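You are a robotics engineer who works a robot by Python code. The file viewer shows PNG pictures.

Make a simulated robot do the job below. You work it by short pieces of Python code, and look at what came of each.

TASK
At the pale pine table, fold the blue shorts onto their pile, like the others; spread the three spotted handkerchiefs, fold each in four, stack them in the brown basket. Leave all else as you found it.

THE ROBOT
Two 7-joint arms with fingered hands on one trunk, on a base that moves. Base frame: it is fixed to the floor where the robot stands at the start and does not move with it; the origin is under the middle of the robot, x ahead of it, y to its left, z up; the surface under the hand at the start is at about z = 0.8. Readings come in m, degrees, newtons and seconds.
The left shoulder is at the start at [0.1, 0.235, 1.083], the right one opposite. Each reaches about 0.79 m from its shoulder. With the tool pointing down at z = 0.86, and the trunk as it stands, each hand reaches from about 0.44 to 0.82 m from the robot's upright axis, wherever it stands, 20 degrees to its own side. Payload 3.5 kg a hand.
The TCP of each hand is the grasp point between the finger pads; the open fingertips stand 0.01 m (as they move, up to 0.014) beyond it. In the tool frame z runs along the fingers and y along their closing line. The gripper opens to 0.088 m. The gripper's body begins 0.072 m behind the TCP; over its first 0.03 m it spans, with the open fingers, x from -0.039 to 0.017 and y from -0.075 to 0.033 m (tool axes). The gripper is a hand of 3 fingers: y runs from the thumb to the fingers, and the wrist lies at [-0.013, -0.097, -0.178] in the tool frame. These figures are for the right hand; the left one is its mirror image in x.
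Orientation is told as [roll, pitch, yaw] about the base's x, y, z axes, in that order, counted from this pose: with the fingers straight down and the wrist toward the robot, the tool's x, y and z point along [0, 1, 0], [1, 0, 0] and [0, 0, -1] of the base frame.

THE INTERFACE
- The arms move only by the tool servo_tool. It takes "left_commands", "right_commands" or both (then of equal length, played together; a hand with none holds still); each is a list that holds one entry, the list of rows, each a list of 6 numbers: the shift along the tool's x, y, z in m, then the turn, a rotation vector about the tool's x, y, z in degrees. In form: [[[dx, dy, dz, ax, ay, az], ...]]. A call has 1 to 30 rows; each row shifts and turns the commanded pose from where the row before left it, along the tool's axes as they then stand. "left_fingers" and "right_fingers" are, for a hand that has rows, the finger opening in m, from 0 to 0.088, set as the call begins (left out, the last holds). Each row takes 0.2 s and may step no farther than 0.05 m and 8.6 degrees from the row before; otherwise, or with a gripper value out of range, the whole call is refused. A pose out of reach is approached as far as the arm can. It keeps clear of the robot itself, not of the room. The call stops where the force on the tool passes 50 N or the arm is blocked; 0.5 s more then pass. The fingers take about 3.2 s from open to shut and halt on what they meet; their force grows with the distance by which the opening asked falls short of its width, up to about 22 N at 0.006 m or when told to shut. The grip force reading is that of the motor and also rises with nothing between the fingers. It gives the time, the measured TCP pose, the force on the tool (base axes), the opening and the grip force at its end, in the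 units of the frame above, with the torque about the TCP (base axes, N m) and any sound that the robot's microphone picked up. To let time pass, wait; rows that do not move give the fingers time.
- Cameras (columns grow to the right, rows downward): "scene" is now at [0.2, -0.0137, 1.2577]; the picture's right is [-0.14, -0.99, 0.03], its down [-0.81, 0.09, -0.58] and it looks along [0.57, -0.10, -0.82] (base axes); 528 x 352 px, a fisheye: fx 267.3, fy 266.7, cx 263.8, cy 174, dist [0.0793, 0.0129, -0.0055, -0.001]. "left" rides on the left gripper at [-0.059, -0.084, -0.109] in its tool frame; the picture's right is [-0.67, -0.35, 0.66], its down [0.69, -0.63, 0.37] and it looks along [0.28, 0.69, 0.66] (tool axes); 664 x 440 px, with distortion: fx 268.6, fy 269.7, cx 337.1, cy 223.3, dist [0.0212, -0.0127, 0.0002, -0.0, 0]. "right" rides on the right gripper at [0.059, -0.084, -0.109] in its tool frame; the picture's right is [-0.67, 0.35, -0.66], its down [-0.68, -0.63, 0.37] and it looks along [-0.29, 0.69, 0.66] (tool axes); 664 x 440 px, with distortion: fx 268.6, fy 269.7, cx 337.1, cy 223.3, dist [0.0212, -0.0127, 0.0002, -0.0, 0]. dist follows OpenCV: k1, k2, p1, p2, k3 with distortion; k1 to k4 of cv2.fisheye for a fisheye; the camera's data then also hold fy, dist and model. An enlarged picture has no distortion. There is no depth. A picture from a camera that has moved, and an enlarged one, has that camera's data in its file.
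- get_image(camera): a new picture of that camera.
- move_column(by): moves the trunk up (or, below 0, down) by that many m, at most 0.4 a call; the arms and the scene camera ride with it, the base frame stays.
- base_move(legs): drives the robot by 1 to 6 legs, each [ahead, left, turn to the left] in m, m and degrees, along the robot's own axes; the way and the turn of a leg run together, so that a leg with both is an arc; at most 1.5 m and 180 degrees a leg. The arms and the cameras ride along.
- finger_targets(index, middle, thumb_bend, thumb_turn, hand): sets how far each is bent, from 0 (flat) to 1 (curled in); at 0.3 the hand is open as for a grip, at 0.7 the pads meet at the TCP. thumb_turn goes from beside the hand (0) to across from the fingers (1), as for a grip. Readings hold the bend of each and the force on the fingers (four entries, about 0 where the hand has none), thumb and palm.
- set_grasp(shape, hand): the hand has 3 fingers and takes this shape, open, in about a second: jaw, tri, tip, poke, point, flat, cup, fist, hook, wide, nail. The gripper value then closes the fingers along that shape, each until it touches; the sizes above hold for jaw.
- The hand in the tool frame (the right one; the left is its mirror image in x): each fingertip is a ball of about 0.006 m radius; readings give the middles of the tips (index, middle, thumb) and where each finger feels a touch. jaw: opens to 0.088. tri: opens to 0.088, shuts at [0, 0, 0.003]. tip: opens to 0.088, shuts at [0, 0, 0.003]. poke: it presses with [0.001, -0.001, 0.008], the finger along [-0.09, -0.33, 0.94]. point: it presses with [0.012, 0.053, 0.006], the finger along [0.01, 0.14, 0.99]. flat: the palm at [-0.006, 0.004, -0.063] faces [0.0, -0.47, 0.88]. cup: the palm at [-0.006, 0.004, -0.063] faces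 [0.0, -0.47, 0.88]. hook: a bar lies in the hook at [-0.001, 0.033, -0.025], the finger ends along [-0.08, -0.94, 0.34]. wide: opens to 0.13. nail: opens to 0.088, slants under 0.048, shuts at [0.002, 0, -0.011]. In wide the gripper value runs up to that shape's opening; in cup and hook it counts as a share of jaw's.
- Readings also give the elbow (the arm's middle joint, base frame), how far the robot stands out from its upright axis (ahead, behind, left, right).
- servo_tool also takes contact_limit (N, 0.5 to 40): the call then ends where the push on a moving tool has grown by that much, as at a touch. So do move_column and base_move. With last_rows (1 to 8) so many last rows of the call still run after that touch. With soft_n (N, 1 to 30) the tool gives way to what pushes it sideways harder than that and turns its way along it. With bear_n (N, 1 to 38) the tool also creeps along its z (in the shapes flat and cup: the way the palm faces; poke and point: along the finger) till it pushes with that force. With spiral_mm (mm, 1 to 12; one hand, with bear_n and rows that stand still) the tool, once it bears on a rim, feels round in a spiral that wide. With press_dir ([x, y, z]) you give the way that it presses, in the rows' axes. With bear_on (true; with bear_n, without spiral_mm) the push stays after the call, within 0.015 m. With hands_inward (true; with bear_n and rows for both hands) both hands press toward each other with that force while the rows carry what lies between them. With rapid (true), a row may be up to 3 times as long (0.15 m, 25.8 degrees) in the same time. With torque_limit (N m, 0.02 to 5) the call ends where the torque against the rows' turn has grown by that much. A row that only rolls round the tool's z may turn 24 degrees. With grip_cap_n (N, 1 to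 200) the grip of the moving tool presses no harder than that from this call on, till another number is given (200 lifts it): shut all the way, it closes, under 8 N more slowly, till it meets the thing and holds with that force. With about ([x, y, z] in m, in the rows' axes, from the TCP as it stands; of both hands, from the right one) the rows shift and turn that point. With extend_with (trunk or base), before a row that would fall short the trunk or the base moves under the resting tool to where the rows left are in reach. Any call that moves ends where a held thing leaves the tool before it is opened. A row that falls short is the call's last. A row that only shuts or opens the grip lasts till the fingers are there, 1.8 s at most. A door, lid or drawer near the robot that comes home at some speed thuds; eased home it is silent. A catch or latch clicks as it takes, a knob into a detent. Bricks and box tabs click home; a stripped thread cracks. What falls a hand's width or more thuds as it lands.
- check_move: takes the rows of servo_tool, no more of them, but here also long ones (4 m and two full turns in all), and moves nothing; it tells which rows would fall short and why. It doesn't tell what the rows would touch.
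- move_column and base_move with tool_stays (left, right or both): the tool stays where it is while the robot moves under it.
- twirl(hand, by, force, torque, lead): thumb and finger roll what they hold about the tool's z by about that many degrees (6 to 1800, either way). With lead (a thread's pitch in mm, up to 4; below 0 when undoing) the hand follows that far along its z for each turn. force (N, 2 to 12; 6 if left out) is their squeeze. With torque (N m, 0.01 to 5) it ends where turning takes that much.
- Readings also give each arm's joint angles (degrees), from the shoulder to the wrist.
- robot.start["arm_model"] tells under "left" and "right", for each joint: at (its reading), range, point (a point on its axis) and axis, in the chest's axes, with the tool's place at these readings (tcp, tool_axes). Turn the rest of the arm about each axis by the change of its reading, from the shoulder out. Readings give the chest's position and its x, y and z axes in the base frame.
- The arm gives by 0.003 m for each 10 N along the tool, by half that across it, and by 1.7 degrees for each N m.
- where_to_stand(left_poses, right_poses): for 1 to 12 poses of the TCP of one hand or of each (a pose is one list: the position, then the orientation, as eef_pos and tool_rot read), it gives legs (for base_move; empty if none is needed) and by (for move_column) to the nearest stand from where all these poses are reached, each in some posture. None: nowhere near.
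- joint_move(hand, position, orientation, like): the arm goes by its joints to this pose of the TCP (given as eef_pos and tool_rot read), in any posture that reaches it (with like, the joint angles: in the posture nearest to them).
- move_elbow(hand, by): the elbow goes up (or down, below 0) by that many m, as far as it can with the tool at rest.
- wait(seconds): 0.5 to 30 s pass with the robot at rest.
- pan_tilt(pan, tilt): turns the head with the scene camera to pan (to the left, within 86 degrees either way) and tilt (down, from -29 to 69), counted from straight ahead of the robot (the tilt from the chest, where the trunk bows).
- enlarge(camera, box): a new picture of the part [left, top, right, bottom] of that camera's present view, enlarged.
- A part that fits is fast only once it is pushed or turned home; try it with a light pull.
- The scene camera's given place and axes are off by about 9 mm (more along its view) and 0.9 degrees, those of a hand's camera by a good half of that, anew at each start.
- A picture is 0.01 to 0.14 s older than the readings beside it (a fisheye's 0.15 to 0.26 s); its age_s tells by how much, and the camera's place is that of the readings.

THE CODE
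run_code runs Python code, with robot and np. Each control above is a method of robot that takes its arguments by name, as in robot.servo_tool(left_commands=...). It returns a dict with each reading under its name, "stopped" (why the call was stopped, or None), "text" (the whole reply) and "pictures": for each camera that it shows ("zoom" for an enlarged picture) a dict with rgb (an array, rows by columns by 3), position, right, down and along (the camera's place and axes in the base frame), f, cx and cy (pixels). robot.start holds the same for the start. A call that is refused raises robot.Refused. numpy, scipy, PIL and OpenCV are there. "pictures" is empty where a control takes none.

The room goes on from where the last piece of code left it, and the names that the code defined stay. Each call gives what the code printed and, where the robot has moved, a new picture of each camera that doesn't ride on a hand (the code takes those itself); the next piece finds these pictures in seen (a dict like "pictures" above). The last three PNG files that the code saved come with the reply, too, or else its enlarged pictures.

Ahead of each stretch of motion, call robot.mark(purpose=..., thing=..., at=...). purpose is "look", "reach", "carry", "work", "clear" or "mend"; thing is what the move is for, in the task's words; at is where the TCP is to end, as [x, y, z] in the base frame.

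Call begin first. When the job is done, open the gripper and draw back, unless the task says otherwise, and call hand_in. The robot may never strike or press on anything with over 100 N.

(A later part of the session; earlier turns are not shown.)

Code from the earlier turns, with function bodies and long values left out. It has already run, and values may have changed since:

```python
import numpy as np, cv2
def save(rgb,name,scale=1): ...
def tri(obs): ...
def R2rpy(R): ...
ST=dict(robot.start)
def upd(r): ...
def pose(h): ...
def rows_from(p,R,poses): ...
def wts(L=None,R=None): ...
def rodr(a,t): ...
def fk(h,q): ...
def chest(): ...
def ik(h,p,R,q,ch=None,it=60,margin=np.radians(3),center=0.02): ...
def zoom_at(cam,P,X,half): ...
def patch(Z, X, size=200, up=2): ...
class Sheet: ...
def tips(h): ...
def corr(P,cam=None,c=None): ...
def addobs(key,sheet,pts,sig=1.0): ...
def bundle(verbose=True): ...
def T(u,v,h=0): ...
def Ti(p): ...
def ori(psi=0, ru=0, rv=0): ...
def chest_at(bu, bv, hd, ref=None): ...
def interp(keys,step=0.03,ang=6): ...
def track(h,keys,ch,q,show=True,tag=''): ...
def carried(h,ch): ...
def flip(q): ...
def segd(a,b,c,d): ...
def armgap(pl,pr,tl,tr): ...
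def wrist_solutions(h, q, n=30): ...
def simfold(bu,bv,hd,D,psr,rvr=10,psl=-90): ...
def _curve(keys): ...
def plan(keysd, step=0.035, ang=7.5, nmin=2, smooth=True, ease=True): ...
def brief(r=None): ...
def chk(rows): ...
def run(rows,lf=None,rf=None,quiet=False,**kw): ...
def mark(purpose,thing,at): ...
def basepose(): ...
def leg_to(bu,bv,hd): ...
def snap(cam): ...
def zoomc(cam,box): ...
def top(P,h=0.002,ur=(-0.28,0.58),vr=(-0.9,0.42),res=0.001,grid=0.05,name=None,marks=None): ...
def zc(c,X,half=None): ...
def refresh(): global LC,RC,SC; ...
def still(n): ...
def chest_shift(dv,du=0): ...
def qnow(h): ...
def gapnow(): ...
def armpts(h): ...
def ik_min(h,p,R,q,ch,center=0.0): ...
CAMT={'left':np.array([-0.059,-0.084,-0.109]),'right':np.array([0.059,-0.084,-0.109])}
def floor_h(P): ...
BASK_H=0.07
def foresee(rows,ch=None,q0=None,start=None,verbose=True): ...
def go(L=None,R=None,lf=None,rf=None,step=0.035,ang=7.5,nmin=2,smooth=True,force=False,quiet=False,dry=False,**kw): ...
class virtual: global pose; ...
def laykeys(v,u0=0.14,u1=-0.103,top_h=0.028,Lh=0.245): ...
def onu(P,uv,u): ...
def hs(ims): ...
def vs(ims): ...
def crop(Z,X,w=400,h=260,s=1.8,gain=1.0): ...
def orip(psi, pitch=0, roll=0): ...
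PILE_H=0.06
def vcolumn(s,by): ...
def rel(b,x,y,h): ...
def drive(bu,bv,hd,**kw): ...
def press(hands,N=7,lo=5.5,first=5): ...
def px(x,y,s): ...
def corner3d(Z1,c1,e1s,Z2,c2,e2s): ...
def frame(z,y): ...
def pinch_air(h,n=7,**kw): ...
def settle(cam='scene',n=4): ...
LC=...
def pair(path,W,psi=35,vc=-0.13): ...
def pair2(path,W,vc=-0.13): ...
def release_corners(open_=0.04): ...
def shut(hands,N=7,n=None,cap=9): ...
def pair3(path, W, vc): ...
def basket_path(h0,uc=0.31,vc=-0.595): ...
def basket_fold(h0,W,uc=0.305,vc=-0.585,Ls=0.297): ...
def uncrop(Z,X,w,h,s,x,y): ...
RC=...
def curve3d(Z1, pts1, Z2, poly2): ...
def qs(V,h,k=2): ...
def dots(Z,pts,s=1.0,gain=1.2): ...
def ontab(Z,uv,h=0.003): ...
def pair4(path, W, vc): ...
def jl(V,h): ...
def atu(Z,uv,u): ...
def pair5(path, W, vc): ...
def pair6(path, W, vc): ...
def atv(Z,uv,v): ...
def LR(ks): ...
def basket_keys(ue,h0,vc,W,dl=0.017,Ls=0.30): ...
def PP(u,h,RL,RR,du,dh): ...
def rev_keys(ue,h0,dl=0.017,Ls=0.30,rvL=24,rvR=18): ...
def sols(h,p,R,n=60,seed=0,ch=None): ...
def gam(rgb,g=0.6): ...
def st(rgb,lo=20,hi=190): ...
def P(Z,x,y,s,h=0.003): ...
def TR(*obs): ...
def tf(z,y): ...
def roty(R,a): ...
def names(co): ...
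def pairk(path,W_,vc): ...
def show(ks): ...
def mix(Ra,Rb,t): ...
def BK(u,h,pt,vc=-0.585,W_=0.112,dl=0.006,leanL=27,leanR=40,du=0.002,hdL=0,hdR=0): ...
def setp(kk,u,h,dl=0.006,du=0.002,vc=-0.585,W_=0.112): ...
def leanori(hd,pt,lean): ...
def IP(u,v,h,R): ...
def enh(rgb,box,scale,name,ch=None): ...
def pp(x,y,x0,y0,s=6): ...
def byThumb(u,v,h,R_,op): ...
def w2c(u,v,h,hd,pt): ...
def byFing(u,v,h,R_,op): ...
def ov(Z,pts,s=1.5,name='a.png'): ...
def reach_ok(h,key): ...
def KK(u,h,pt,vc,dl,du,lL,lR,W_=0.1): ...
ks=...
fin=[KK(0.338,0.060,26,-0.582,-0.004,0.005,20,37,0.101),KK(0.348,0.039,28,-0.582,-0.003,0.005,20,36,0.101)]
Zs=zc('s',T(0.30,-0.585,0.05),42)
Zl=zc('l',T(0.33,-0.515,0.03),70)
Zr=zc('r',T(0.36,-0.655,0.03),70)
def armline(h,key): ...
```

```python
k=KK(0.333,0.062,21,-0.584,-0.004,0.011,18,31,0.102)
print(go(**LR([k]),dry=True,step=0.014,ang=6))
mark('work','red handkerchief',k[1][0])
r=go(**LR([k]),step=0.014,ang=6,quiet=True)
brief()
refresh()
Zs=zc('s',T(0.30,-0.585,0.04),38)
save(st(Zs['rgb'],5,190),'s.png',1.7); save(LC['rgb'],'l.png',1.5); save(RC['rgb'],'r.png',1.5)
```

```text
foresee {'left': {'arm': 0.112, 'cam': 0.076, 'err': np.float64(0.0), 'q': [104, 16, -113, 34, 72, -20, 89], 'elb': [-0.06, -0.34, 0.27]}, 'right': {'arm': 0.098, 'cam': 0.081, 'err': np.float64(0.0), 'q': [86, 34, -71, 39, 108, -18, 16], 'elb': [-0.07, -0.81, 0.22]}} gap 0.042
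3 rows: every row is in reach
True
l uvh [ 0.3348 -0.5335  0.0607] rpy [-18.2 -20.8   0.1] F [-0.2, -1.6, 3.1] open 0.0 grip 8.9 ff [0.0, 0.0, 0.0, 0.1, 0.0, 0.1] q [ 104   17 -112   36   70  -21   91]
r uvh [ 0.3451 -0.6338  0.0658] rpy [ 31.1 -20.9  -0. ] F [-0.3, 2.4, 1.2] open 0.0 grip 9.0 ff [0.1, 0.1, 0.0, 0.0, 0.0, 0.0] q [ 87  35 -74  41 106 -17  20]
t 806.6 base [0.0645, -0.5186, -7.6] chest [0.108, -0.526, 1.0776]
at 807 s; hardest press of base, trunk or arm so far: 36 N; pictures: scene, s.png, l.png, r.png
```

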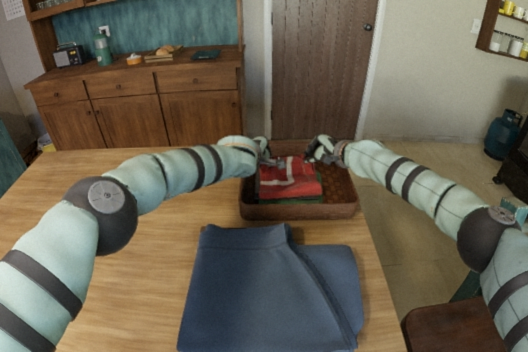

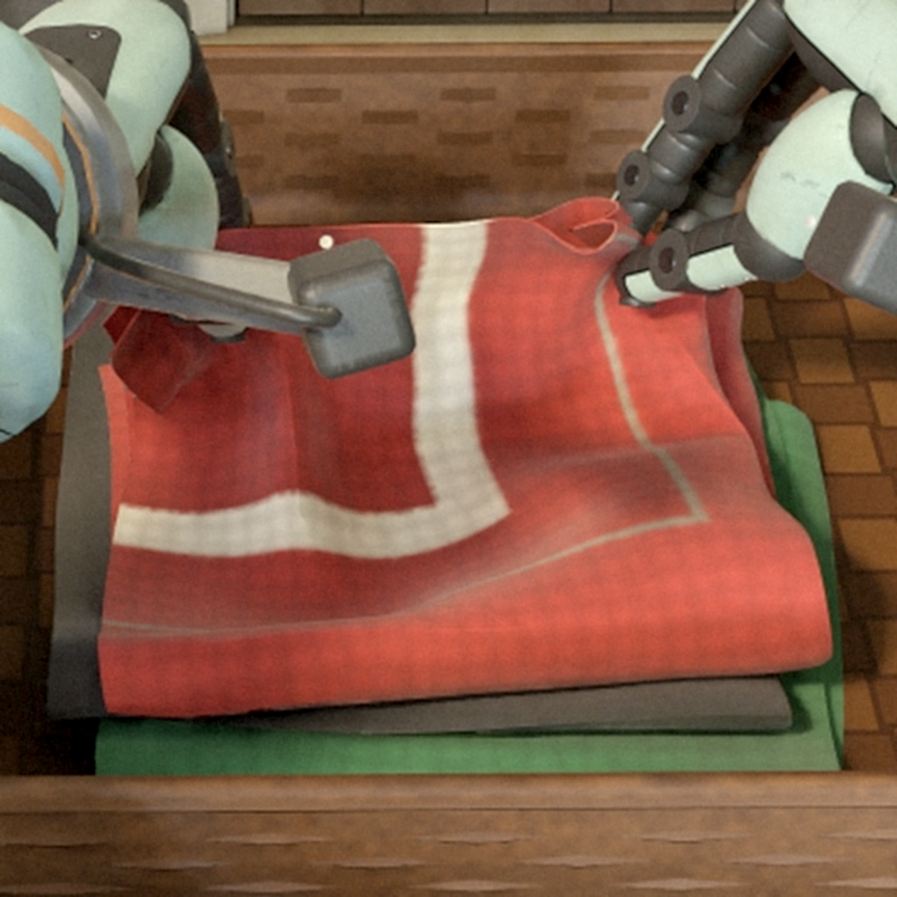

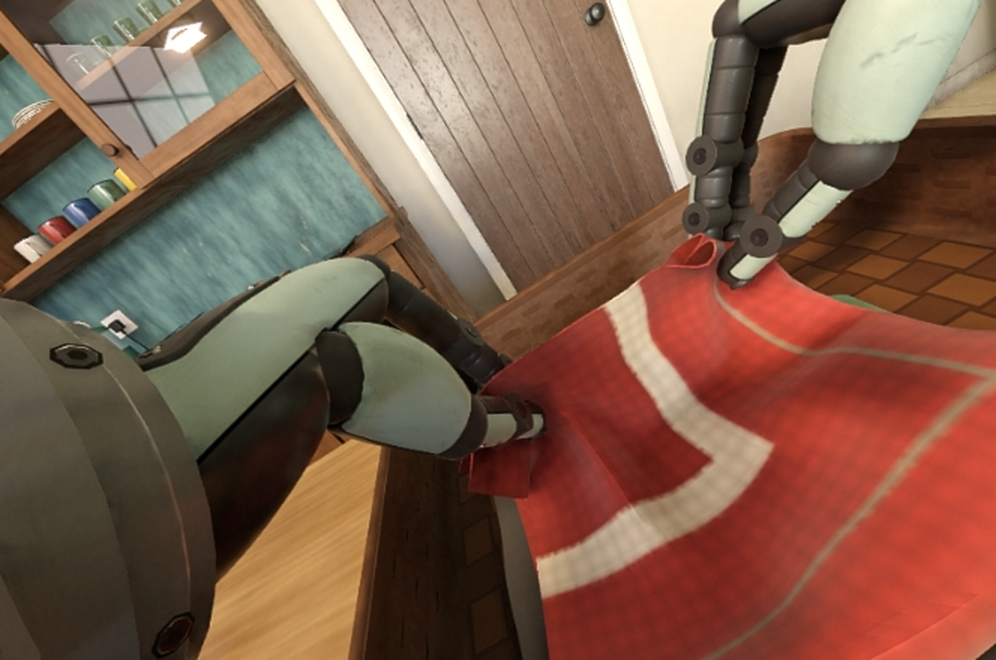

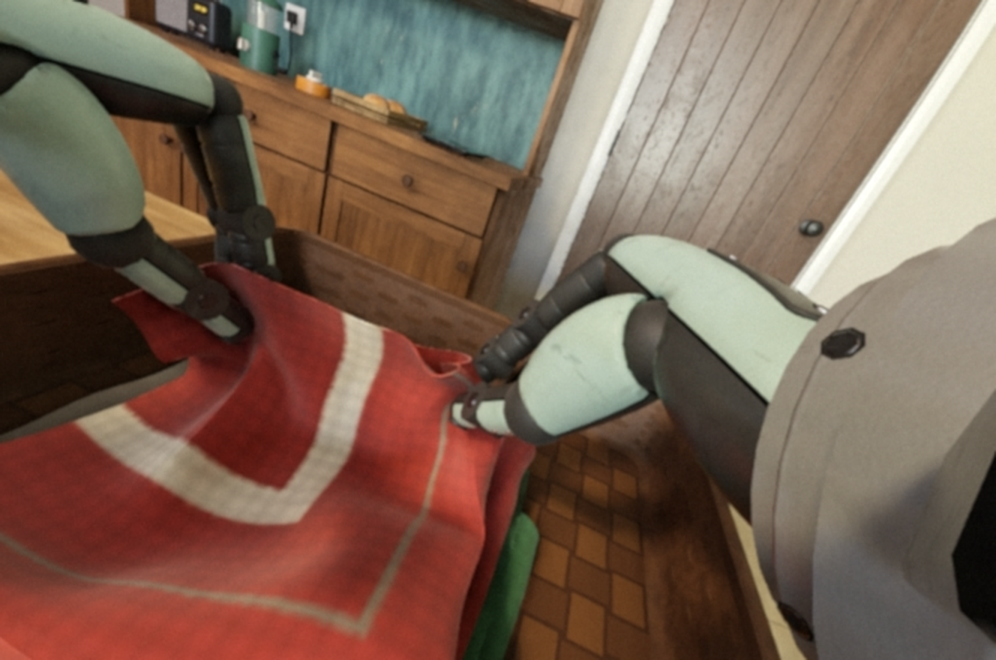

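```python
for u,du,pt,lL,lR in ((0.345,0.015,23,17,26),(0.344,0.014,22,17,26),(0.343,0.014,22,16,26)):
    k=KK(u,0.041,pt,-0.583,-0.005,du,lL,lR,0.101)
    ok=go(**LR([k]),dry=True,step=0.01,ang=6);print(u,ok)
    if ok: break
print([k_ for k_ in ST])
```

```text
foresee {'left': {'arm': 0.086, 'cam': 0.05, 'err': np.float64(0.001), 'q': [97, 6, -105, 13, 86, -17, 61], 'elb': [-0.07, -0.37, 0.22]}, 'right': {'arm': 0.08, 'cam': 0.057, 'err': np.float64(0.0), 'q': [86, 25, -66, 25, 109, -18, 4], 'elb': [-0.07, -0.77, 0.21]}} gap 0.029
3 rows: every row is in reach
0.345 False
foresee {'left': {'arm': 0.089, 'cam': 0.052, 'err': np.float64(0.001), 'q': [97, 6, -103, 12, 89, -18, 57], 'elb': [-0.07, -0.38, 0.22]}, 'right': {'arm': 0.083, 'cam': 0.059, 'err': np.float64(0.0), 'q': [87, 26, -68, 26, 109, -19, 7], 'elb': [-0.07, -0.77, 0.21]}} gap 0.029
3 rows: every row is in reach
0.344 True
['stopped', 'text', 'time', 'left_eef_pos', 'left_tool_rot', 'left_ft_force', 'left_moment', 'left_opening', 'left_grip_force', 'left_shape', 'left_bend', 'left_finger forces', 'left_fingertips', 'left_joint angles', 'left_elbow', 'right_eef_pos', 'right_tool_rot', 'right_ft_force', 'right_moment', 'right_opening', 'right_grip_force', 'right_shape', 'right_bend', 'right_finger forces', 'right_fingertips', 'right_joint angles', 'right_elbow', 'trunk travel left (down, up)', 'robot x, y, heading', 'stands out', 'chest position', 'chest axes', 'head pan, tilt', 'pictures', 'arm_model', "left joints allow a turn about the tool's z of", "right joints allow a turn about the tool's z of", 'left_mean force', 'right_mean force', 'stops so far', 'stopped in row 13 (left hand)', 'the left forearm leant on something, up to 42 N', 'hardest press of base, trunk or arm so far', 'stopped in row 8 (left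 hand)', 'the left forearm leant on something, up to 39 N', 'left_touch', 'right_touch']
at 807 s; hardest press of base, trunk or arm so far: 36 N; pictures: scene
```

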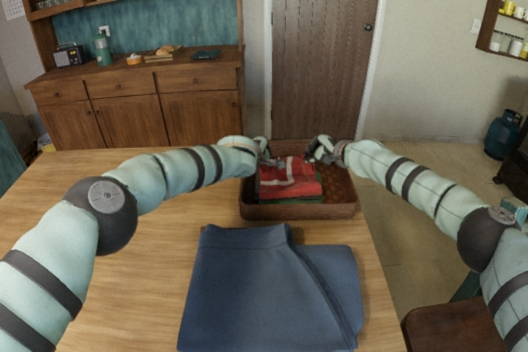

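```python
for k_ in ST:
    if 'leant' in k_ or 'stopped in' in k_: print(k_,':',ST[k_])
mark('work','red handkerchief',k[1][0])
r=go(**LR([k]),step=0.009,ang=6,quiet=True)
brief();print(ST['left_bend'],ST['right_bend'])
refresh()
Zs=zc('s',T(0.31,-0.585,0.035),36)
Zl=zc('l',T(0.34,-0.53,0.035),110);Zr=zc('r',T(0.345,-0.56,0.035),110)
save(st(Zs['rgb'],5,190),'s.png',1.7); save(st(Zl['rgb'],5,190),'l.png',1.5); save(st(Zr['rgb'],5,190),'r.png',1.5)
```

```text
stopped in row 13 (left hand) : the arm was blocked (arm near the other arm); the commanded pose is now the measured one
the left forearm leant on something, up to 42 N : 
stopped in row 8 (left hand) : the arm was blocked (forearm on something outside); the commanded pose is now the measured one
the left forearm leant on something, up to 39 N : 
l uvh [ 0.3449 -0.5324  0.0405] rpy [-16.6 -22.4  -0.2] F [0.1, -2.9, 2.3] open 0.0 grip 9.0 ff [0.0, 0.1, 0.0, 0.1, 0.0, 0.0] q [  99    9 -109   20   79  -18   74]
r uvh [ 0.3589 -0.6331  0.0454] rpy [ 25.9 -22.2   0. ] F [0.2, 3.4, 1.3] open 0.0 grip 9.4 ff [0.0, 0.1, 0.1, 0.0, 0.1, 0.0] q [ 87  28 -72  30 105 -17  14]
t 807.6 base [0.0645, -0.5186, -7.6] chest [0.1079, -0.5259, 1.0776]
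[0.69, 0.72, 0.7, 1.0] [0.7, 0.72, 0.69, 1.0]
at 808 s; hardest press of base, trunk or arm so far: 36 N; pictures: scene, s.png, l.png, r.png
```

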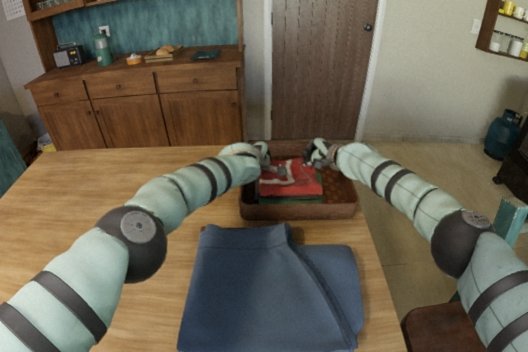

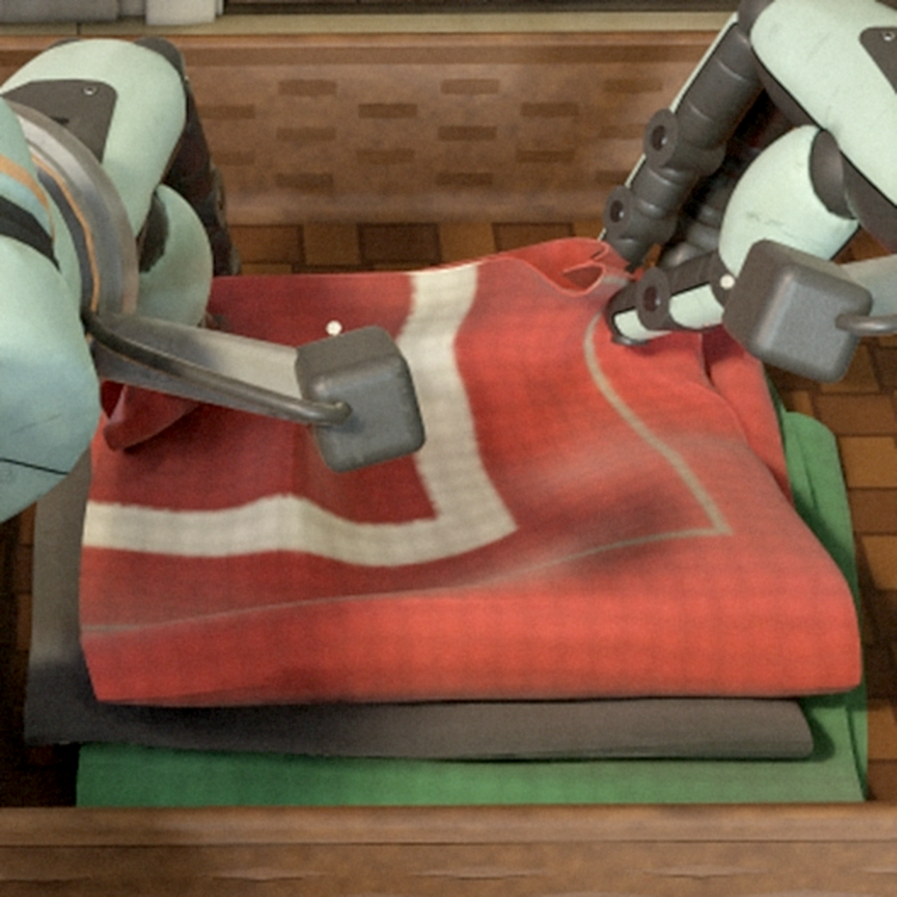

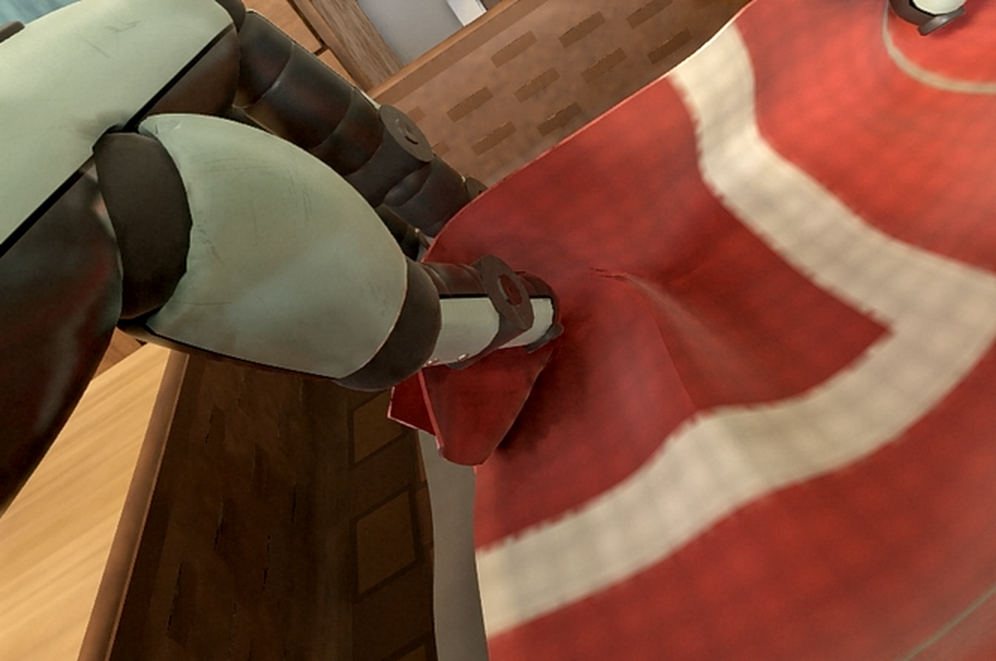

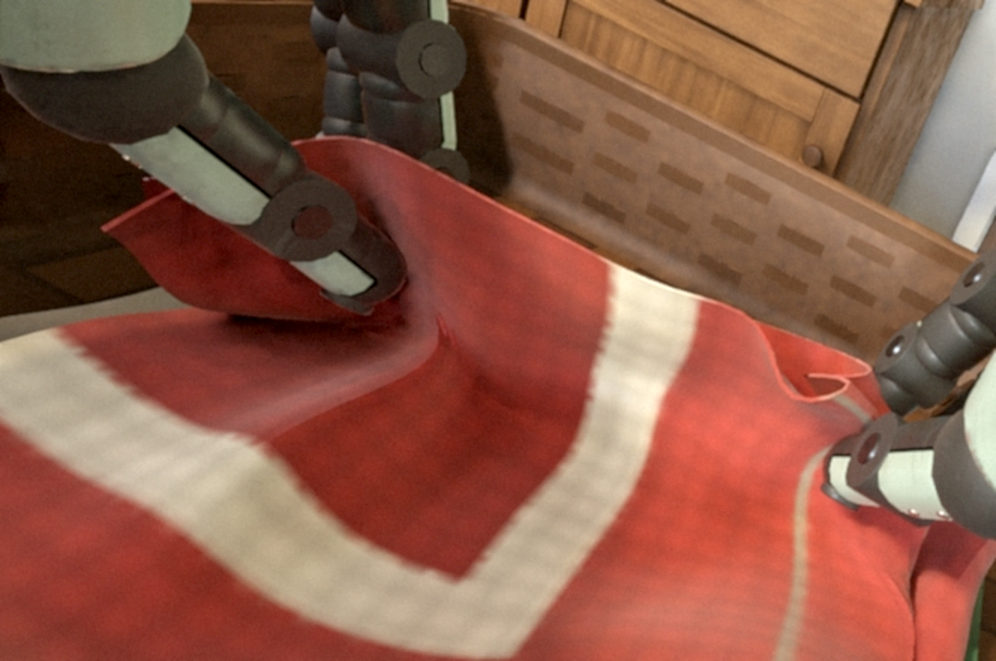

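```python
for u,hd,pt in ((0.352,-35,26),(0.349,-35,26),(0.346,-35,26),(0.346,-35,29),(0.343,-35,26)):
    key=(T(u,-0.531,0.042),orip(hd,pt))
    ok=go(L=[key],dry=True,step=0.01,ang=7);print(u,hd,pt,ok)
    if ok: break
assert ok
mark('work','red handkerchief',key[0])
r=go(L=[key],step=0.01,ang=7,quiet=True)
brief()
refresh()
Zs=zc('s',T(0.31,-0.585,0.035),36)
Zl=zc('l',T(0.345,-0.53,0.035),110);Zr=zc('r',T(0.345,-0.56,0.035),110)
save(st(Zs['rgb'],5,190),'s.png',1.7); save(st(Zl['rgb'],5,190),'l.png',1.5); save(st(Zr['rgb'],5,190),'r.png',1.5)
```

```text
foresee {'left': {'arm': 0.086, 'cam': 0.033, 'err': np.float64(0.019), 'q': [92, 14, -75, 20, 121, -18, -28], 'elb': [-0.06, -0.33, 0.22]}, 'right': {'arm': 0.082, 'cam': 0.058, 'err': np.float64(0.0), 'q': [86, 25, -66, 25, 109, -19, 5], 'elb': [-0.07, -0.77, 0.21]}} gap 0.030
7 rows: left hand would fall short: row 3, 4, 5, 6 (row 3: the arm is stretched; short by 0.002 m and 3.0 degrees; the last pose is in reach with the trunk moved by -0.1 m; with extend_with the robot looks for a place from which the rows are in reach)
0.352 -35 26 False
foresee {'left': {'arm': 0.08, 'cam': 0.033, 'err': np.float64(0.021), 'q': [92, 13, -72, 19, 120, -20, -29], 'elb': [-0.06, -0.34, 0.22]}, 'right': {'arm': 0.082, 'cam': 0.058, 'err': np.float64(0.0), 'q': [86, 25, -66, 25, 109, -19, 5], 'elb': [-0.07, -0.77, 0.21]}} gap 0.031
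7 rows: left hand would fall short: row 4, 5, 6 (row 4: the arm is stretched; short by 0.001 m and 4.0 degrees; the last pose is in reach with the trunk moved by -0.1 m; with extend_with the robot looks for a place from which the rows are in reach)
0.349 -35 26 False
foresee {'left': {'arm': 0.081, 'cam': 0.033, 'err': np.float64(0.02), 'q': [92, 6, -54, 6, 118, -26, -43], 'elb': [-0.07, -0.37, 0.22]}, 'right': {'arm': 0.082, 'cam': 0.058, 'err': np.float64(0.0), 'q': [86, 25, -66, 25, 109, -19, 5], 'elb': [-0.07, -0.77, 0.21]}} gap 0.031
7 rows: left hand would fall short: row 4, 5, 6 (row 4: the arm is stretched; short by 0.002 m and 4.0 degrees; the last pose is in reach with the trunk moved by -0.1 m; with extend_with the robot looks for a place from which the rows are in reach)
0.346 -35 26 False
foresee {'left': {'arm': 0.081, 'cam': 0.027, 'err': np.float64(0.009), 'q': [91, 9, -60, 11, 125, -21, -47], 'elb': [-0.07, -0.35, 0.22]}, 'right': {'arm': 0.082, 'cam': 0.058, 'err': np.float64(0.0), 'q': [86, 25, -66, 25, 109, -19, 5], 'elb': [-0.07, -0.77, 0.21]}} gap 0.031
7 rows: left hand would fall short: row 5 (row 5: the arm is stretched; short by 0.001 m and 5.0 degrees; the last pose is in reach with the trunk moved by -0.1 m; with extend_with the robot looks for a place from which the rows are in reach)
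0.346 -35 29 False
foresee {'left': {'arm': 0.087, 'cam': 0.033, 'err': np.float64(0.011), 'q': [93, 8, -62, 8, 124, -25, -41], 'elb': [-0.07, -0.36, 0.22]}, 'right': {'arm': 0.082, 'cam': 0.058, 'err': np.float64(0.0), 'q': [86, 25, -66, 25, 109, -19, 5], 'elb': [-0.07, -0.77, 0.21]}} gap 0.031
7 rows: left hand would fall short: row 5 (row 5: the arm is stretched; short by 0.002 m and 6.0 degrees; the last pose is in reach with the trunk moved by -0.1 m; with extend_with the robot looks for a place from which the rows are in reach)
0.343 -35 26 False
Traceback (most recent call last):
  File "code410", line 5, in <module>
    assert ok
           ^^
AssertionError
at 808 s; hardest press of base, trunk or arm so far: 36 N; pictures: scene
```

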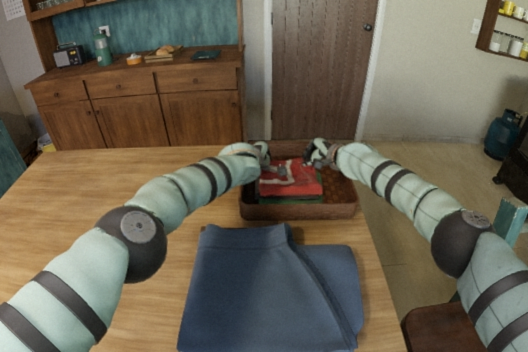

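```python
for hd in (-12,-20,-28):
    for lean in (0,-6,6):
        for pt in (24,28):
            best=None
            for u in (0.335,0.339,0.343,0.347,0.351):
                key=(T(u,-0.531,0.042),leanori(hd,pt,lean))
                rows=plan({'left':[key]},0.01,7)
                ok,t=chk(rows)
                if ok: best=u;keyb=key
                else: break
            if best:
                a=armline('left',keyb);print(hd,lean,pt,best,a['wr'],a['cam'],a['err'])
            else: print(hd,lean,pt,None)
```

```text
-12 0 24 0.347 [0.186, -0.483, 0.165] [0.216, -0.564, 0.107] 0.0056
-12 0 28 0.351 [0.184, -0.482, 0.154] [0.216, -0.563, 0.099] 0.0041
-12 -6 24 0.347 [0.192, -0.466, 0.163] [0.217, -0.552, 0.112] 0.0047
-12 -6 28 0.351 [0.19, -0.465, 0.152] [0.216, -0.551, 0.104] 0.0033
-12 6 24 0.347 [0.18, -0.499, 0.165] [0.217, -0.575, 0.101] 0.0079
-12 6 28 0.351 [0.178, -0.498, 0.154] [0.217, -0.574, 0.093] 0.0066
-20 0 24 0.343 [0.193, -0.463, 0.165] [0.209, -0.545, 0.107] 0.0026
-20 0 28 0.351 [0.192, -0.46, 0.154] [0.213, -0.544, 0.099] 0.0045
-20 -6 24 0.343 [0.198, -0.446, 0.163] [0.211, -0.533, 0.112] 0.0045
-20 -6 28 0.347 [0.196, -0.444, 0.152] [0.211, -0.532, 0.104] 0.0032
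-20 6 24 0.343 [0.187, -0.481, 0.165] [0.208, -0.556, 0.101] 0.0023
-20 6 28 0.351 [0.186, -0.477, 0.154] [0.212, -0.555, 0.093] 0.004
-28 0 24 0.343 [0.2, -0.443, 0.165] [0.208, -0.526, 0.107] 0.0063
-28 0 28 0.343 [0.198, -0.44, 0.154] [0.205, -0.524, 0.099] 0.0017
-28 -6 24 0.335 [0.203, -0.428, 0.163] [0.204, -0.515, 0.112] 0.0042
-28 -6 28 0.339 [0.202, -0.424, 0.152] [0.204, -0.513, 0.104] 0.0031
-28 6 24 0.343 [0.194, -0.46, 0.165] [0.206, -0.537, 0.101] 0.0032
-28 6 28 0.351 [0.193, -0.456, 0.154] [0.21, -0.536, 0.093] 0.0051
at 808 s; hardest press of base, trunk or arm so far: 36 N; pictures: scene
```

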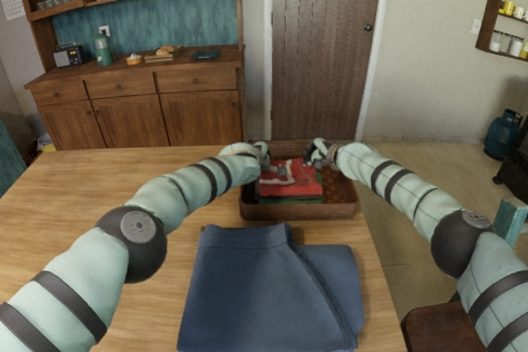

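```python
key=(T(0.343,-0.531,0.044),leanori(-24,24,5))
ok=go(L=[key],dry=True,step=0.01,ang=7);print(ok)
assert ok
mark('work','red handkerchief',key[0])
r=go(L=[key],step=0.01,ang=7,quiet=True)
brief()
refresh()
Zs=zc('s',T(0.31,-0.585,0.035),36)
Zl=zc('l',T(0.345,-0.53,0.035),110);Zr=zc('r',T(0.345,-0.56,0.035),110)
save(st(Zs['rgb'],5,190),'s.png',1.7); save(st(Zl['rgb'],5,190),'l.png',1.5); save(st(Zr['rgb'],5,190),'r.png',1.5)
```

```text
foresee {'left': {'arm': 0.09, 'cam': 0.034, 'err': np.float64(0.002), 'q': [97, 6, -94, 11, 96, -18, 18], 'elb': [-0.07, -0.38, 0.23]}, 'right': {'arm': 0.082, 'cam': 0.058, 'err': np.float64(0.0), 'q': [86, 25, -66, 25, 109, -19, 5], 'elb': [-0.07, -0.77, 0.21]}} gap 0.031
4 rows: every row is in reach
True
l uvh [ 0.3433 -0.5319  0.0443] rpy [  4.4 -24.1 -23.5] F [-0.3, -1.7, -1.2] open 0.0 grip 8.7 ff [0.1, 0.0, 0.1, 0.1, 0.1, 0.1] q [  98    9 -101   18   89  -18   32]
r uvh [ 0.3589 -0.6327  0.0454] rpy [ 25.9 -22.2  -0.1] F [-0.1, 4.5, 1.4] open 0.0 grip 8.8 ff [0.1, 0.1, 0.0, 0.0, 0.0, 0.0] q [ 87  28 -72  30 105 -17  14]
t 808.8 base [0.0645, -0.5186, -7.6] chest [0.1078, -0.5261, 1.0777]
at 809 s; hardest press of base, trunk or arm so far: 36 N; pictures: scene, s.png, l.png, r.png
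```

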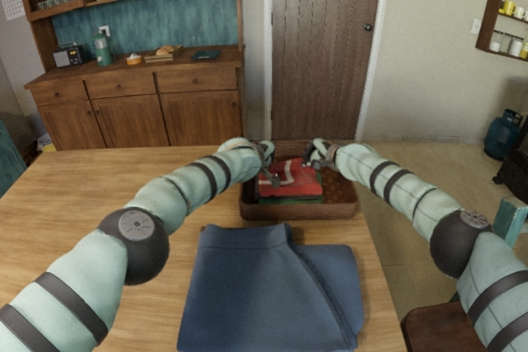

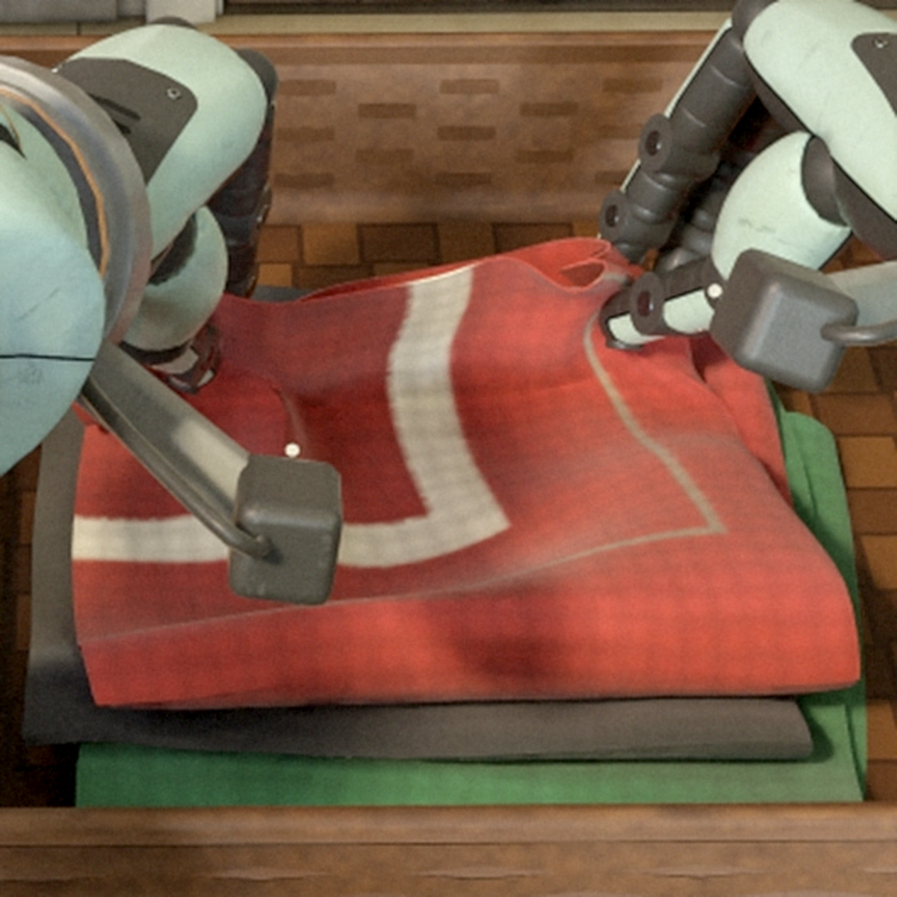

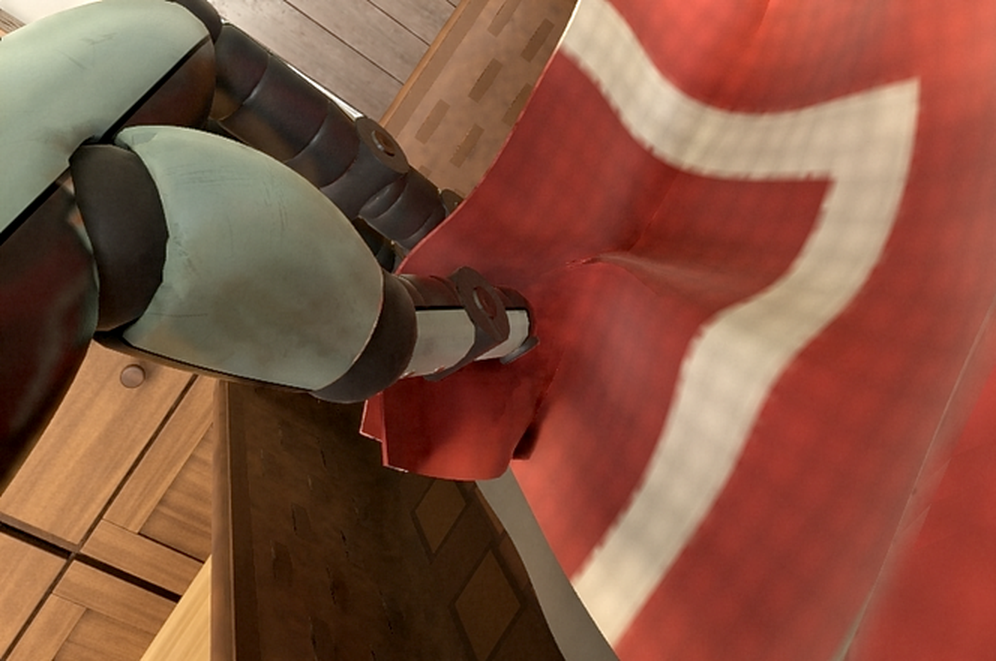

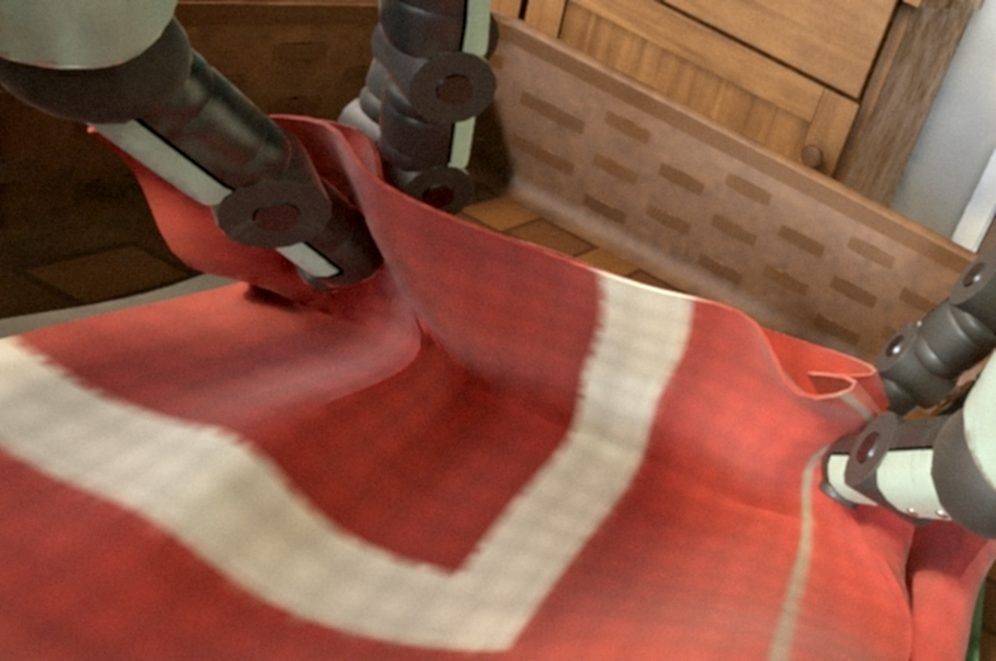

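```python
mark('clear','red handkerchief',pose('right')[0])
r=upd(robot.finger_targets(index=0.3,middle=0.3,hand='right'));print(r['stopped'])
mark('clear','red handkerchief',pose('left')[0])
r=upd(robot.finger_targets(index=0.3,middle=0.3,hand='left'));print(r['stopped'])
brief();print(ST['left_bend'],ST['right_bend'])
print([Ti(t) for t in tips('left')]);print([Ti(t) for t in tips('right')])
refresh()
Zs=zc('s',T(0.31,-0.585,0.035),36)
Zl=zc('l',T(0.345,-0.55,0.035),120);Zr=zc('r',T(0.345,-0.58,0.035),120)
save(st(Zs['rgb'],5,190),'s.png',1.7); save(st(Zl['rgb'],5,190),'l.png',1.5); save(st(Zr['rgb'],5,190),'r.png',1.5)
```

```text
None
None
l uvh [ 0.3435 -0.5311  0.0446] rpy [  4.5 -24.1 -23.6] F [-0.3, 2.7, -0.6] open 0.0097 grip 0.0 ff [0.1, 0.0, 0.1, 0.0, 0.0, 0.0] q [  98    9 -101   19   89  -18   32]
r uvh [ 0.3592 -0.6342  0.0458] rpy [ 25.8 -22.2  -0. ] F [0.0, 1.5, 0.5] open 0.0256 grip 0.0 ff [0.0, 0.0, 0.0, 0.1, 0.0, 0.1] q [ 87  28 -72  30 105 -17  14]
t 811.7 base [0.0645, -0.5186, -7.6] chest [0.1078, -0.526, 1.0777]
[0.42, 0.56, 0.73, 1.0] [0.32, 0.39, 0.81, 1.0]
[array([ 0.3713, -0.5464,  0.0517]), array([ 0.3646, -0.5299,  0.0457]), array([ 0.3495, -0.5355,  0.0507])]
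[array([ 0.4026, -0.6276,  0.063 ]), array([ 0.3985, -0.6396,  0.0514]), array([ 0.3635, -0.634 ,  0.0501])]
at 812 s; hardest press of base, trunk or arm so far: 36 N; pictures: scene, s.png, l.png, r.png
```

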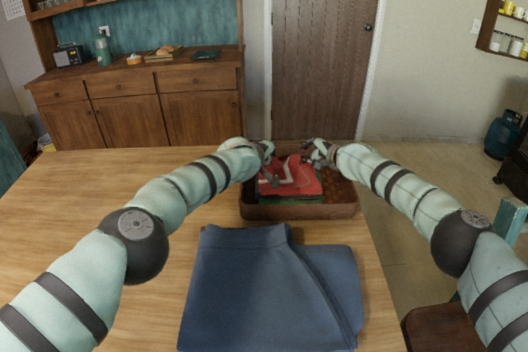

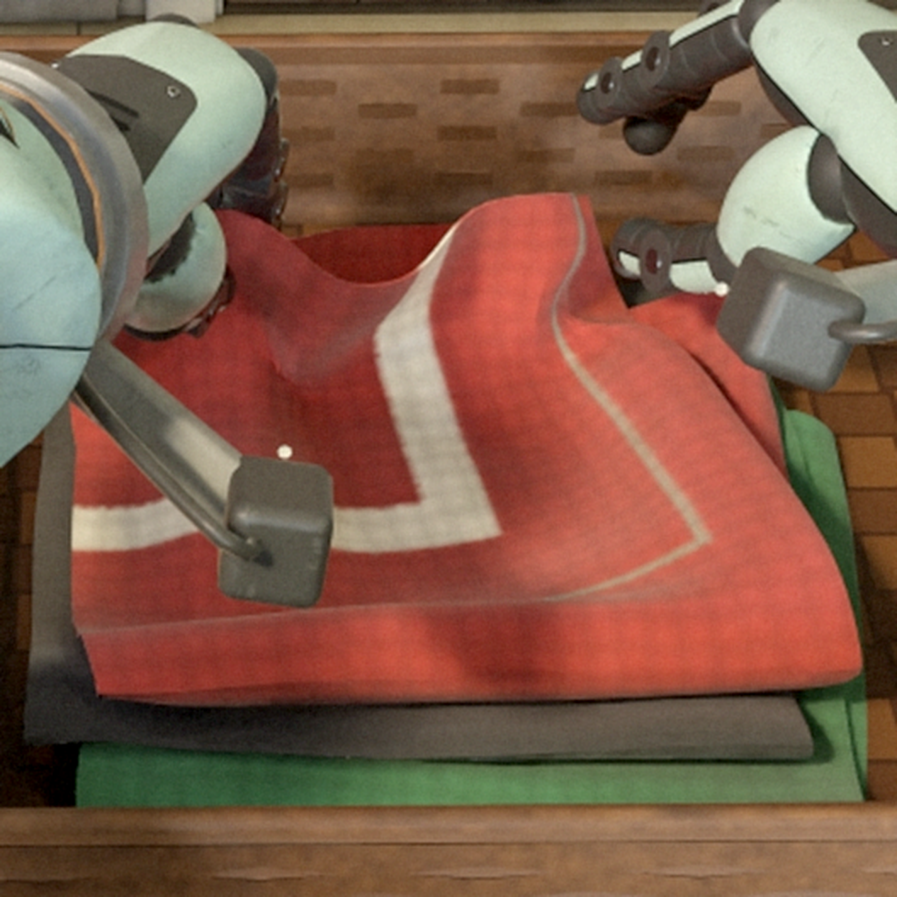

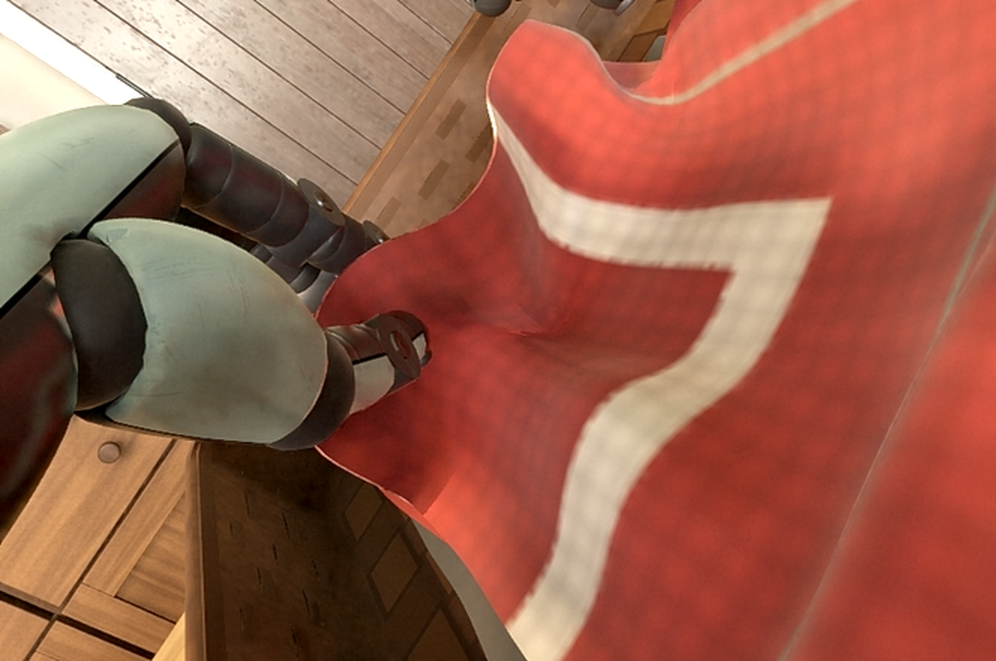

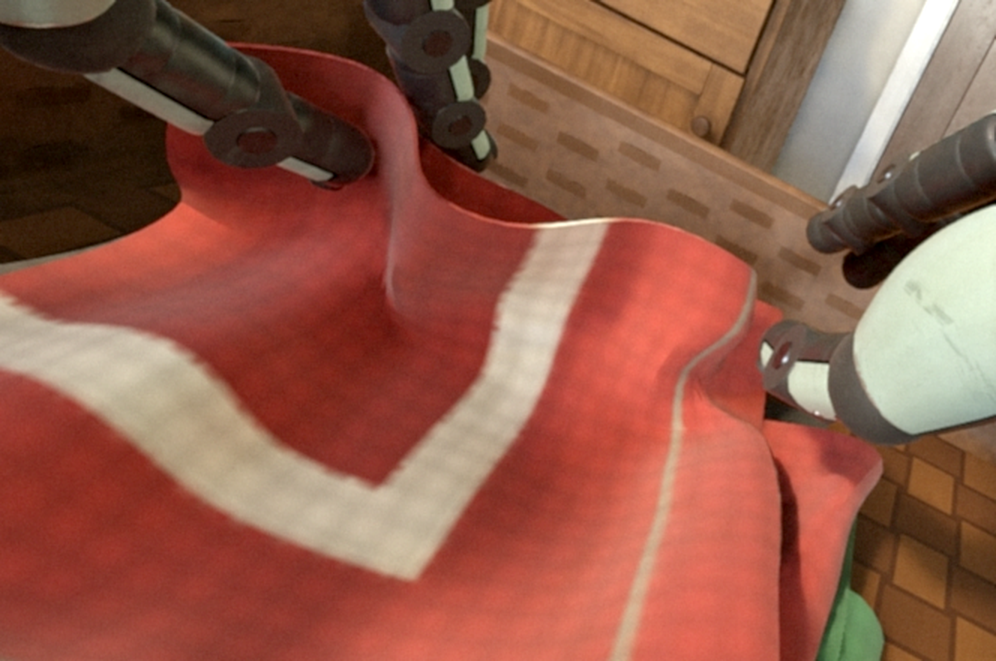

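```python
r=upd(robot.wait(seconds=0.5))
print(ST['left_bend'],ST['right_bend'])
print([Ti(t) for t in tips('left')]);print([Ti(t) for t in tips('right')])
refresh()
Zs=zc('s',T(0.31,-0.585,0.035),36)
Zl=zc('l',T(0.345,-0.55,0.035),120);Zr=zc('r',T(0.345,-0.58,0.035),120)
save(st(Zs['rgb'],5,190),'s.png',1.7); save(st(Zl['rgb'],5,190),'l.png',1.5); save(st(Zr['rgb'],5,190),'r.png',1.5)
```

```text
[0.41, 0.38, 0.78, 1.0] [0.31, 0.3, 0.83, 1.0]
[array([ 0.373 , -0.5476,  0.0527]), array([ 0.3822, -0.537 ,  0.0573]), array([ 0.3495, -0.5355,  0.0507])]
[array([ 0.4038, -0.6282,  0.0629]), array([ 0.4079, -0.6407,  0.0584]), array([ 0.3635, -0.634 ,  0.0501])]
at 813 s; hardest press of base, trunk or arm so far: 36 N; pictures: scene, s.png, l.png, r.png
```

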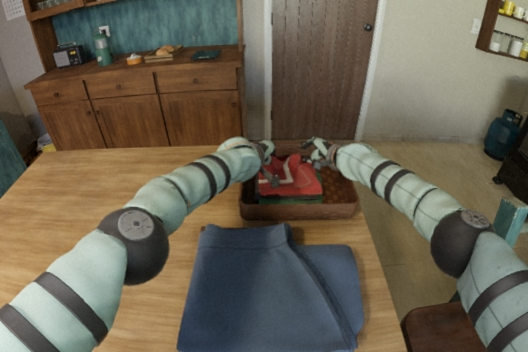

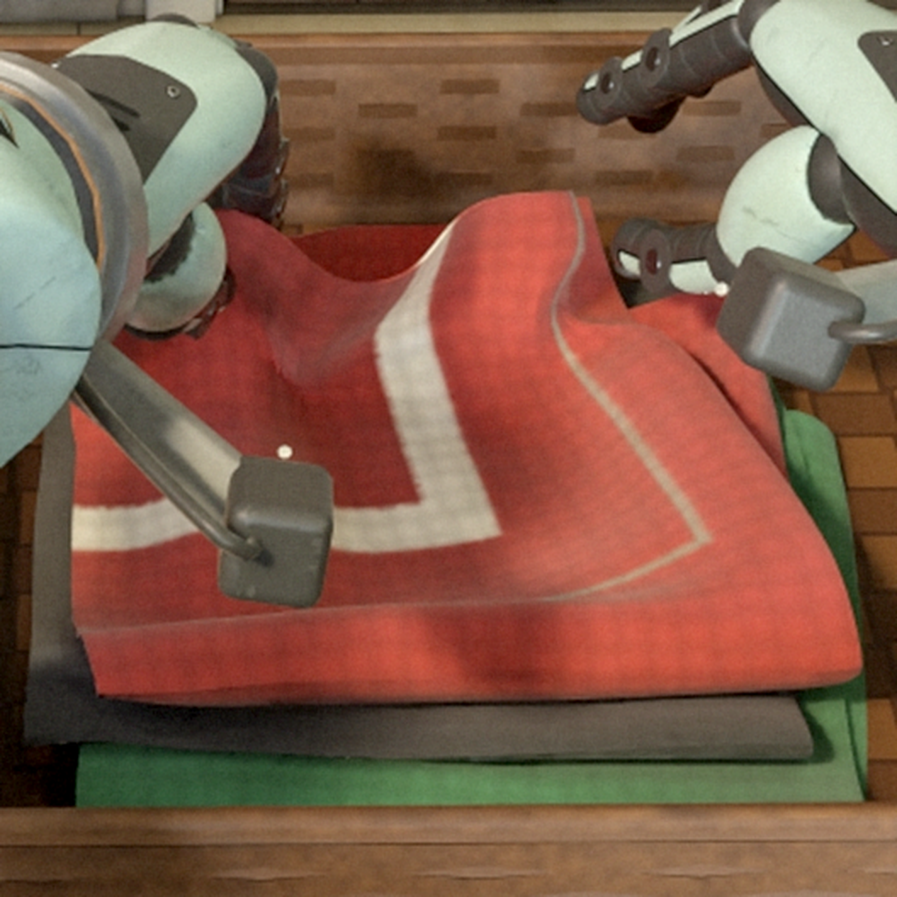

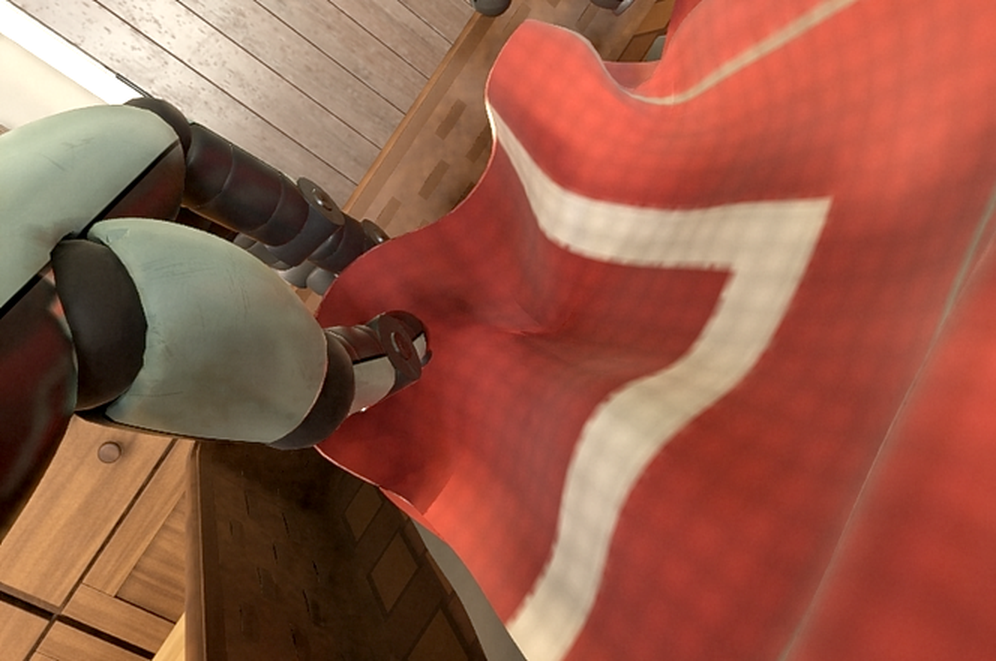

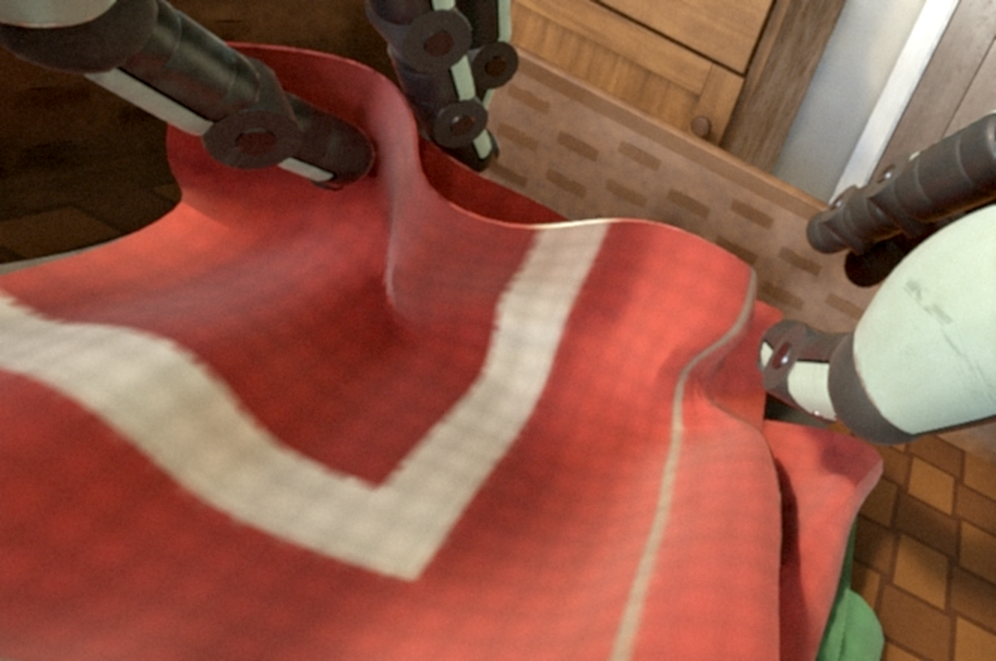

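```python
k1=(T(0.349,-0.530,0.062),leanori(-20,30,0));k2=(T(0.352,-0.522,0.10),leanori(-14,34,-8))
ok=go(L=[k1,k2],dry=True,step=0.014,ang=7);print(ok)
assert ok
mark('clear','red handkerchief',k2[0])
r=go(L=[k1,k2],step=0.014,ang=7,quiet=True)
brief();print(ST['left_bend'],ST['right_bend'])
refresh()
Zs=zc('s',T(0.31,-0.585,0.035),36)
Zl=zc('l',T(0.345,-0.57,0.035),120);Zr=zc('r',T(0.345,-0.58,0.035),120)
save(st(Zs['rgb'],5,190),'s.png',1.7); save(st(Zl['rgb'],5,190),'l.png',1.5); save(st(Zr['rgb'],5,190),'r.png',1.5)
```

```text
foresee {'left': {'arm': 0.096, 'cam': 0.036, 'err': np.float64(0.013), 'q': [97, 6, -79, 5, 108, -11, -2], 'elb': [-0.07, -0.38, 0.24]}, 'right': {'arm': 0.082, 'cam': 0.059, 'err': np.float64(0.0), 'q': [86, 25, -66, 24, 109, -19, 5], 'elb': [-0.07, -0.77, 0.21]}} gap 0.047
7 rows: every row is in reach
True
Traceback (most recent call last):
  File "code415", line 5, in <module>
    r=go(L=[k1,k2],step=0.014,ang=7,quiet=True)
  File "code31", line 49, in go
    if r['stopped'] and 'contact_limit' not in kw: raise RuntimeError('stopped: '+r['stopped'])
                                                   ^^^^^^^^^^^^^^^^^^^^^^^^^^^^^^^^^^^^^^^^^^^^
RuntimeError: stopped: stopped in row 4 (left hand): the held thing left the tool; the commanded pose is now the measured one
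at 814 s; hardest press of base, trunk or arm so far: 36 N; pictures: scene
```

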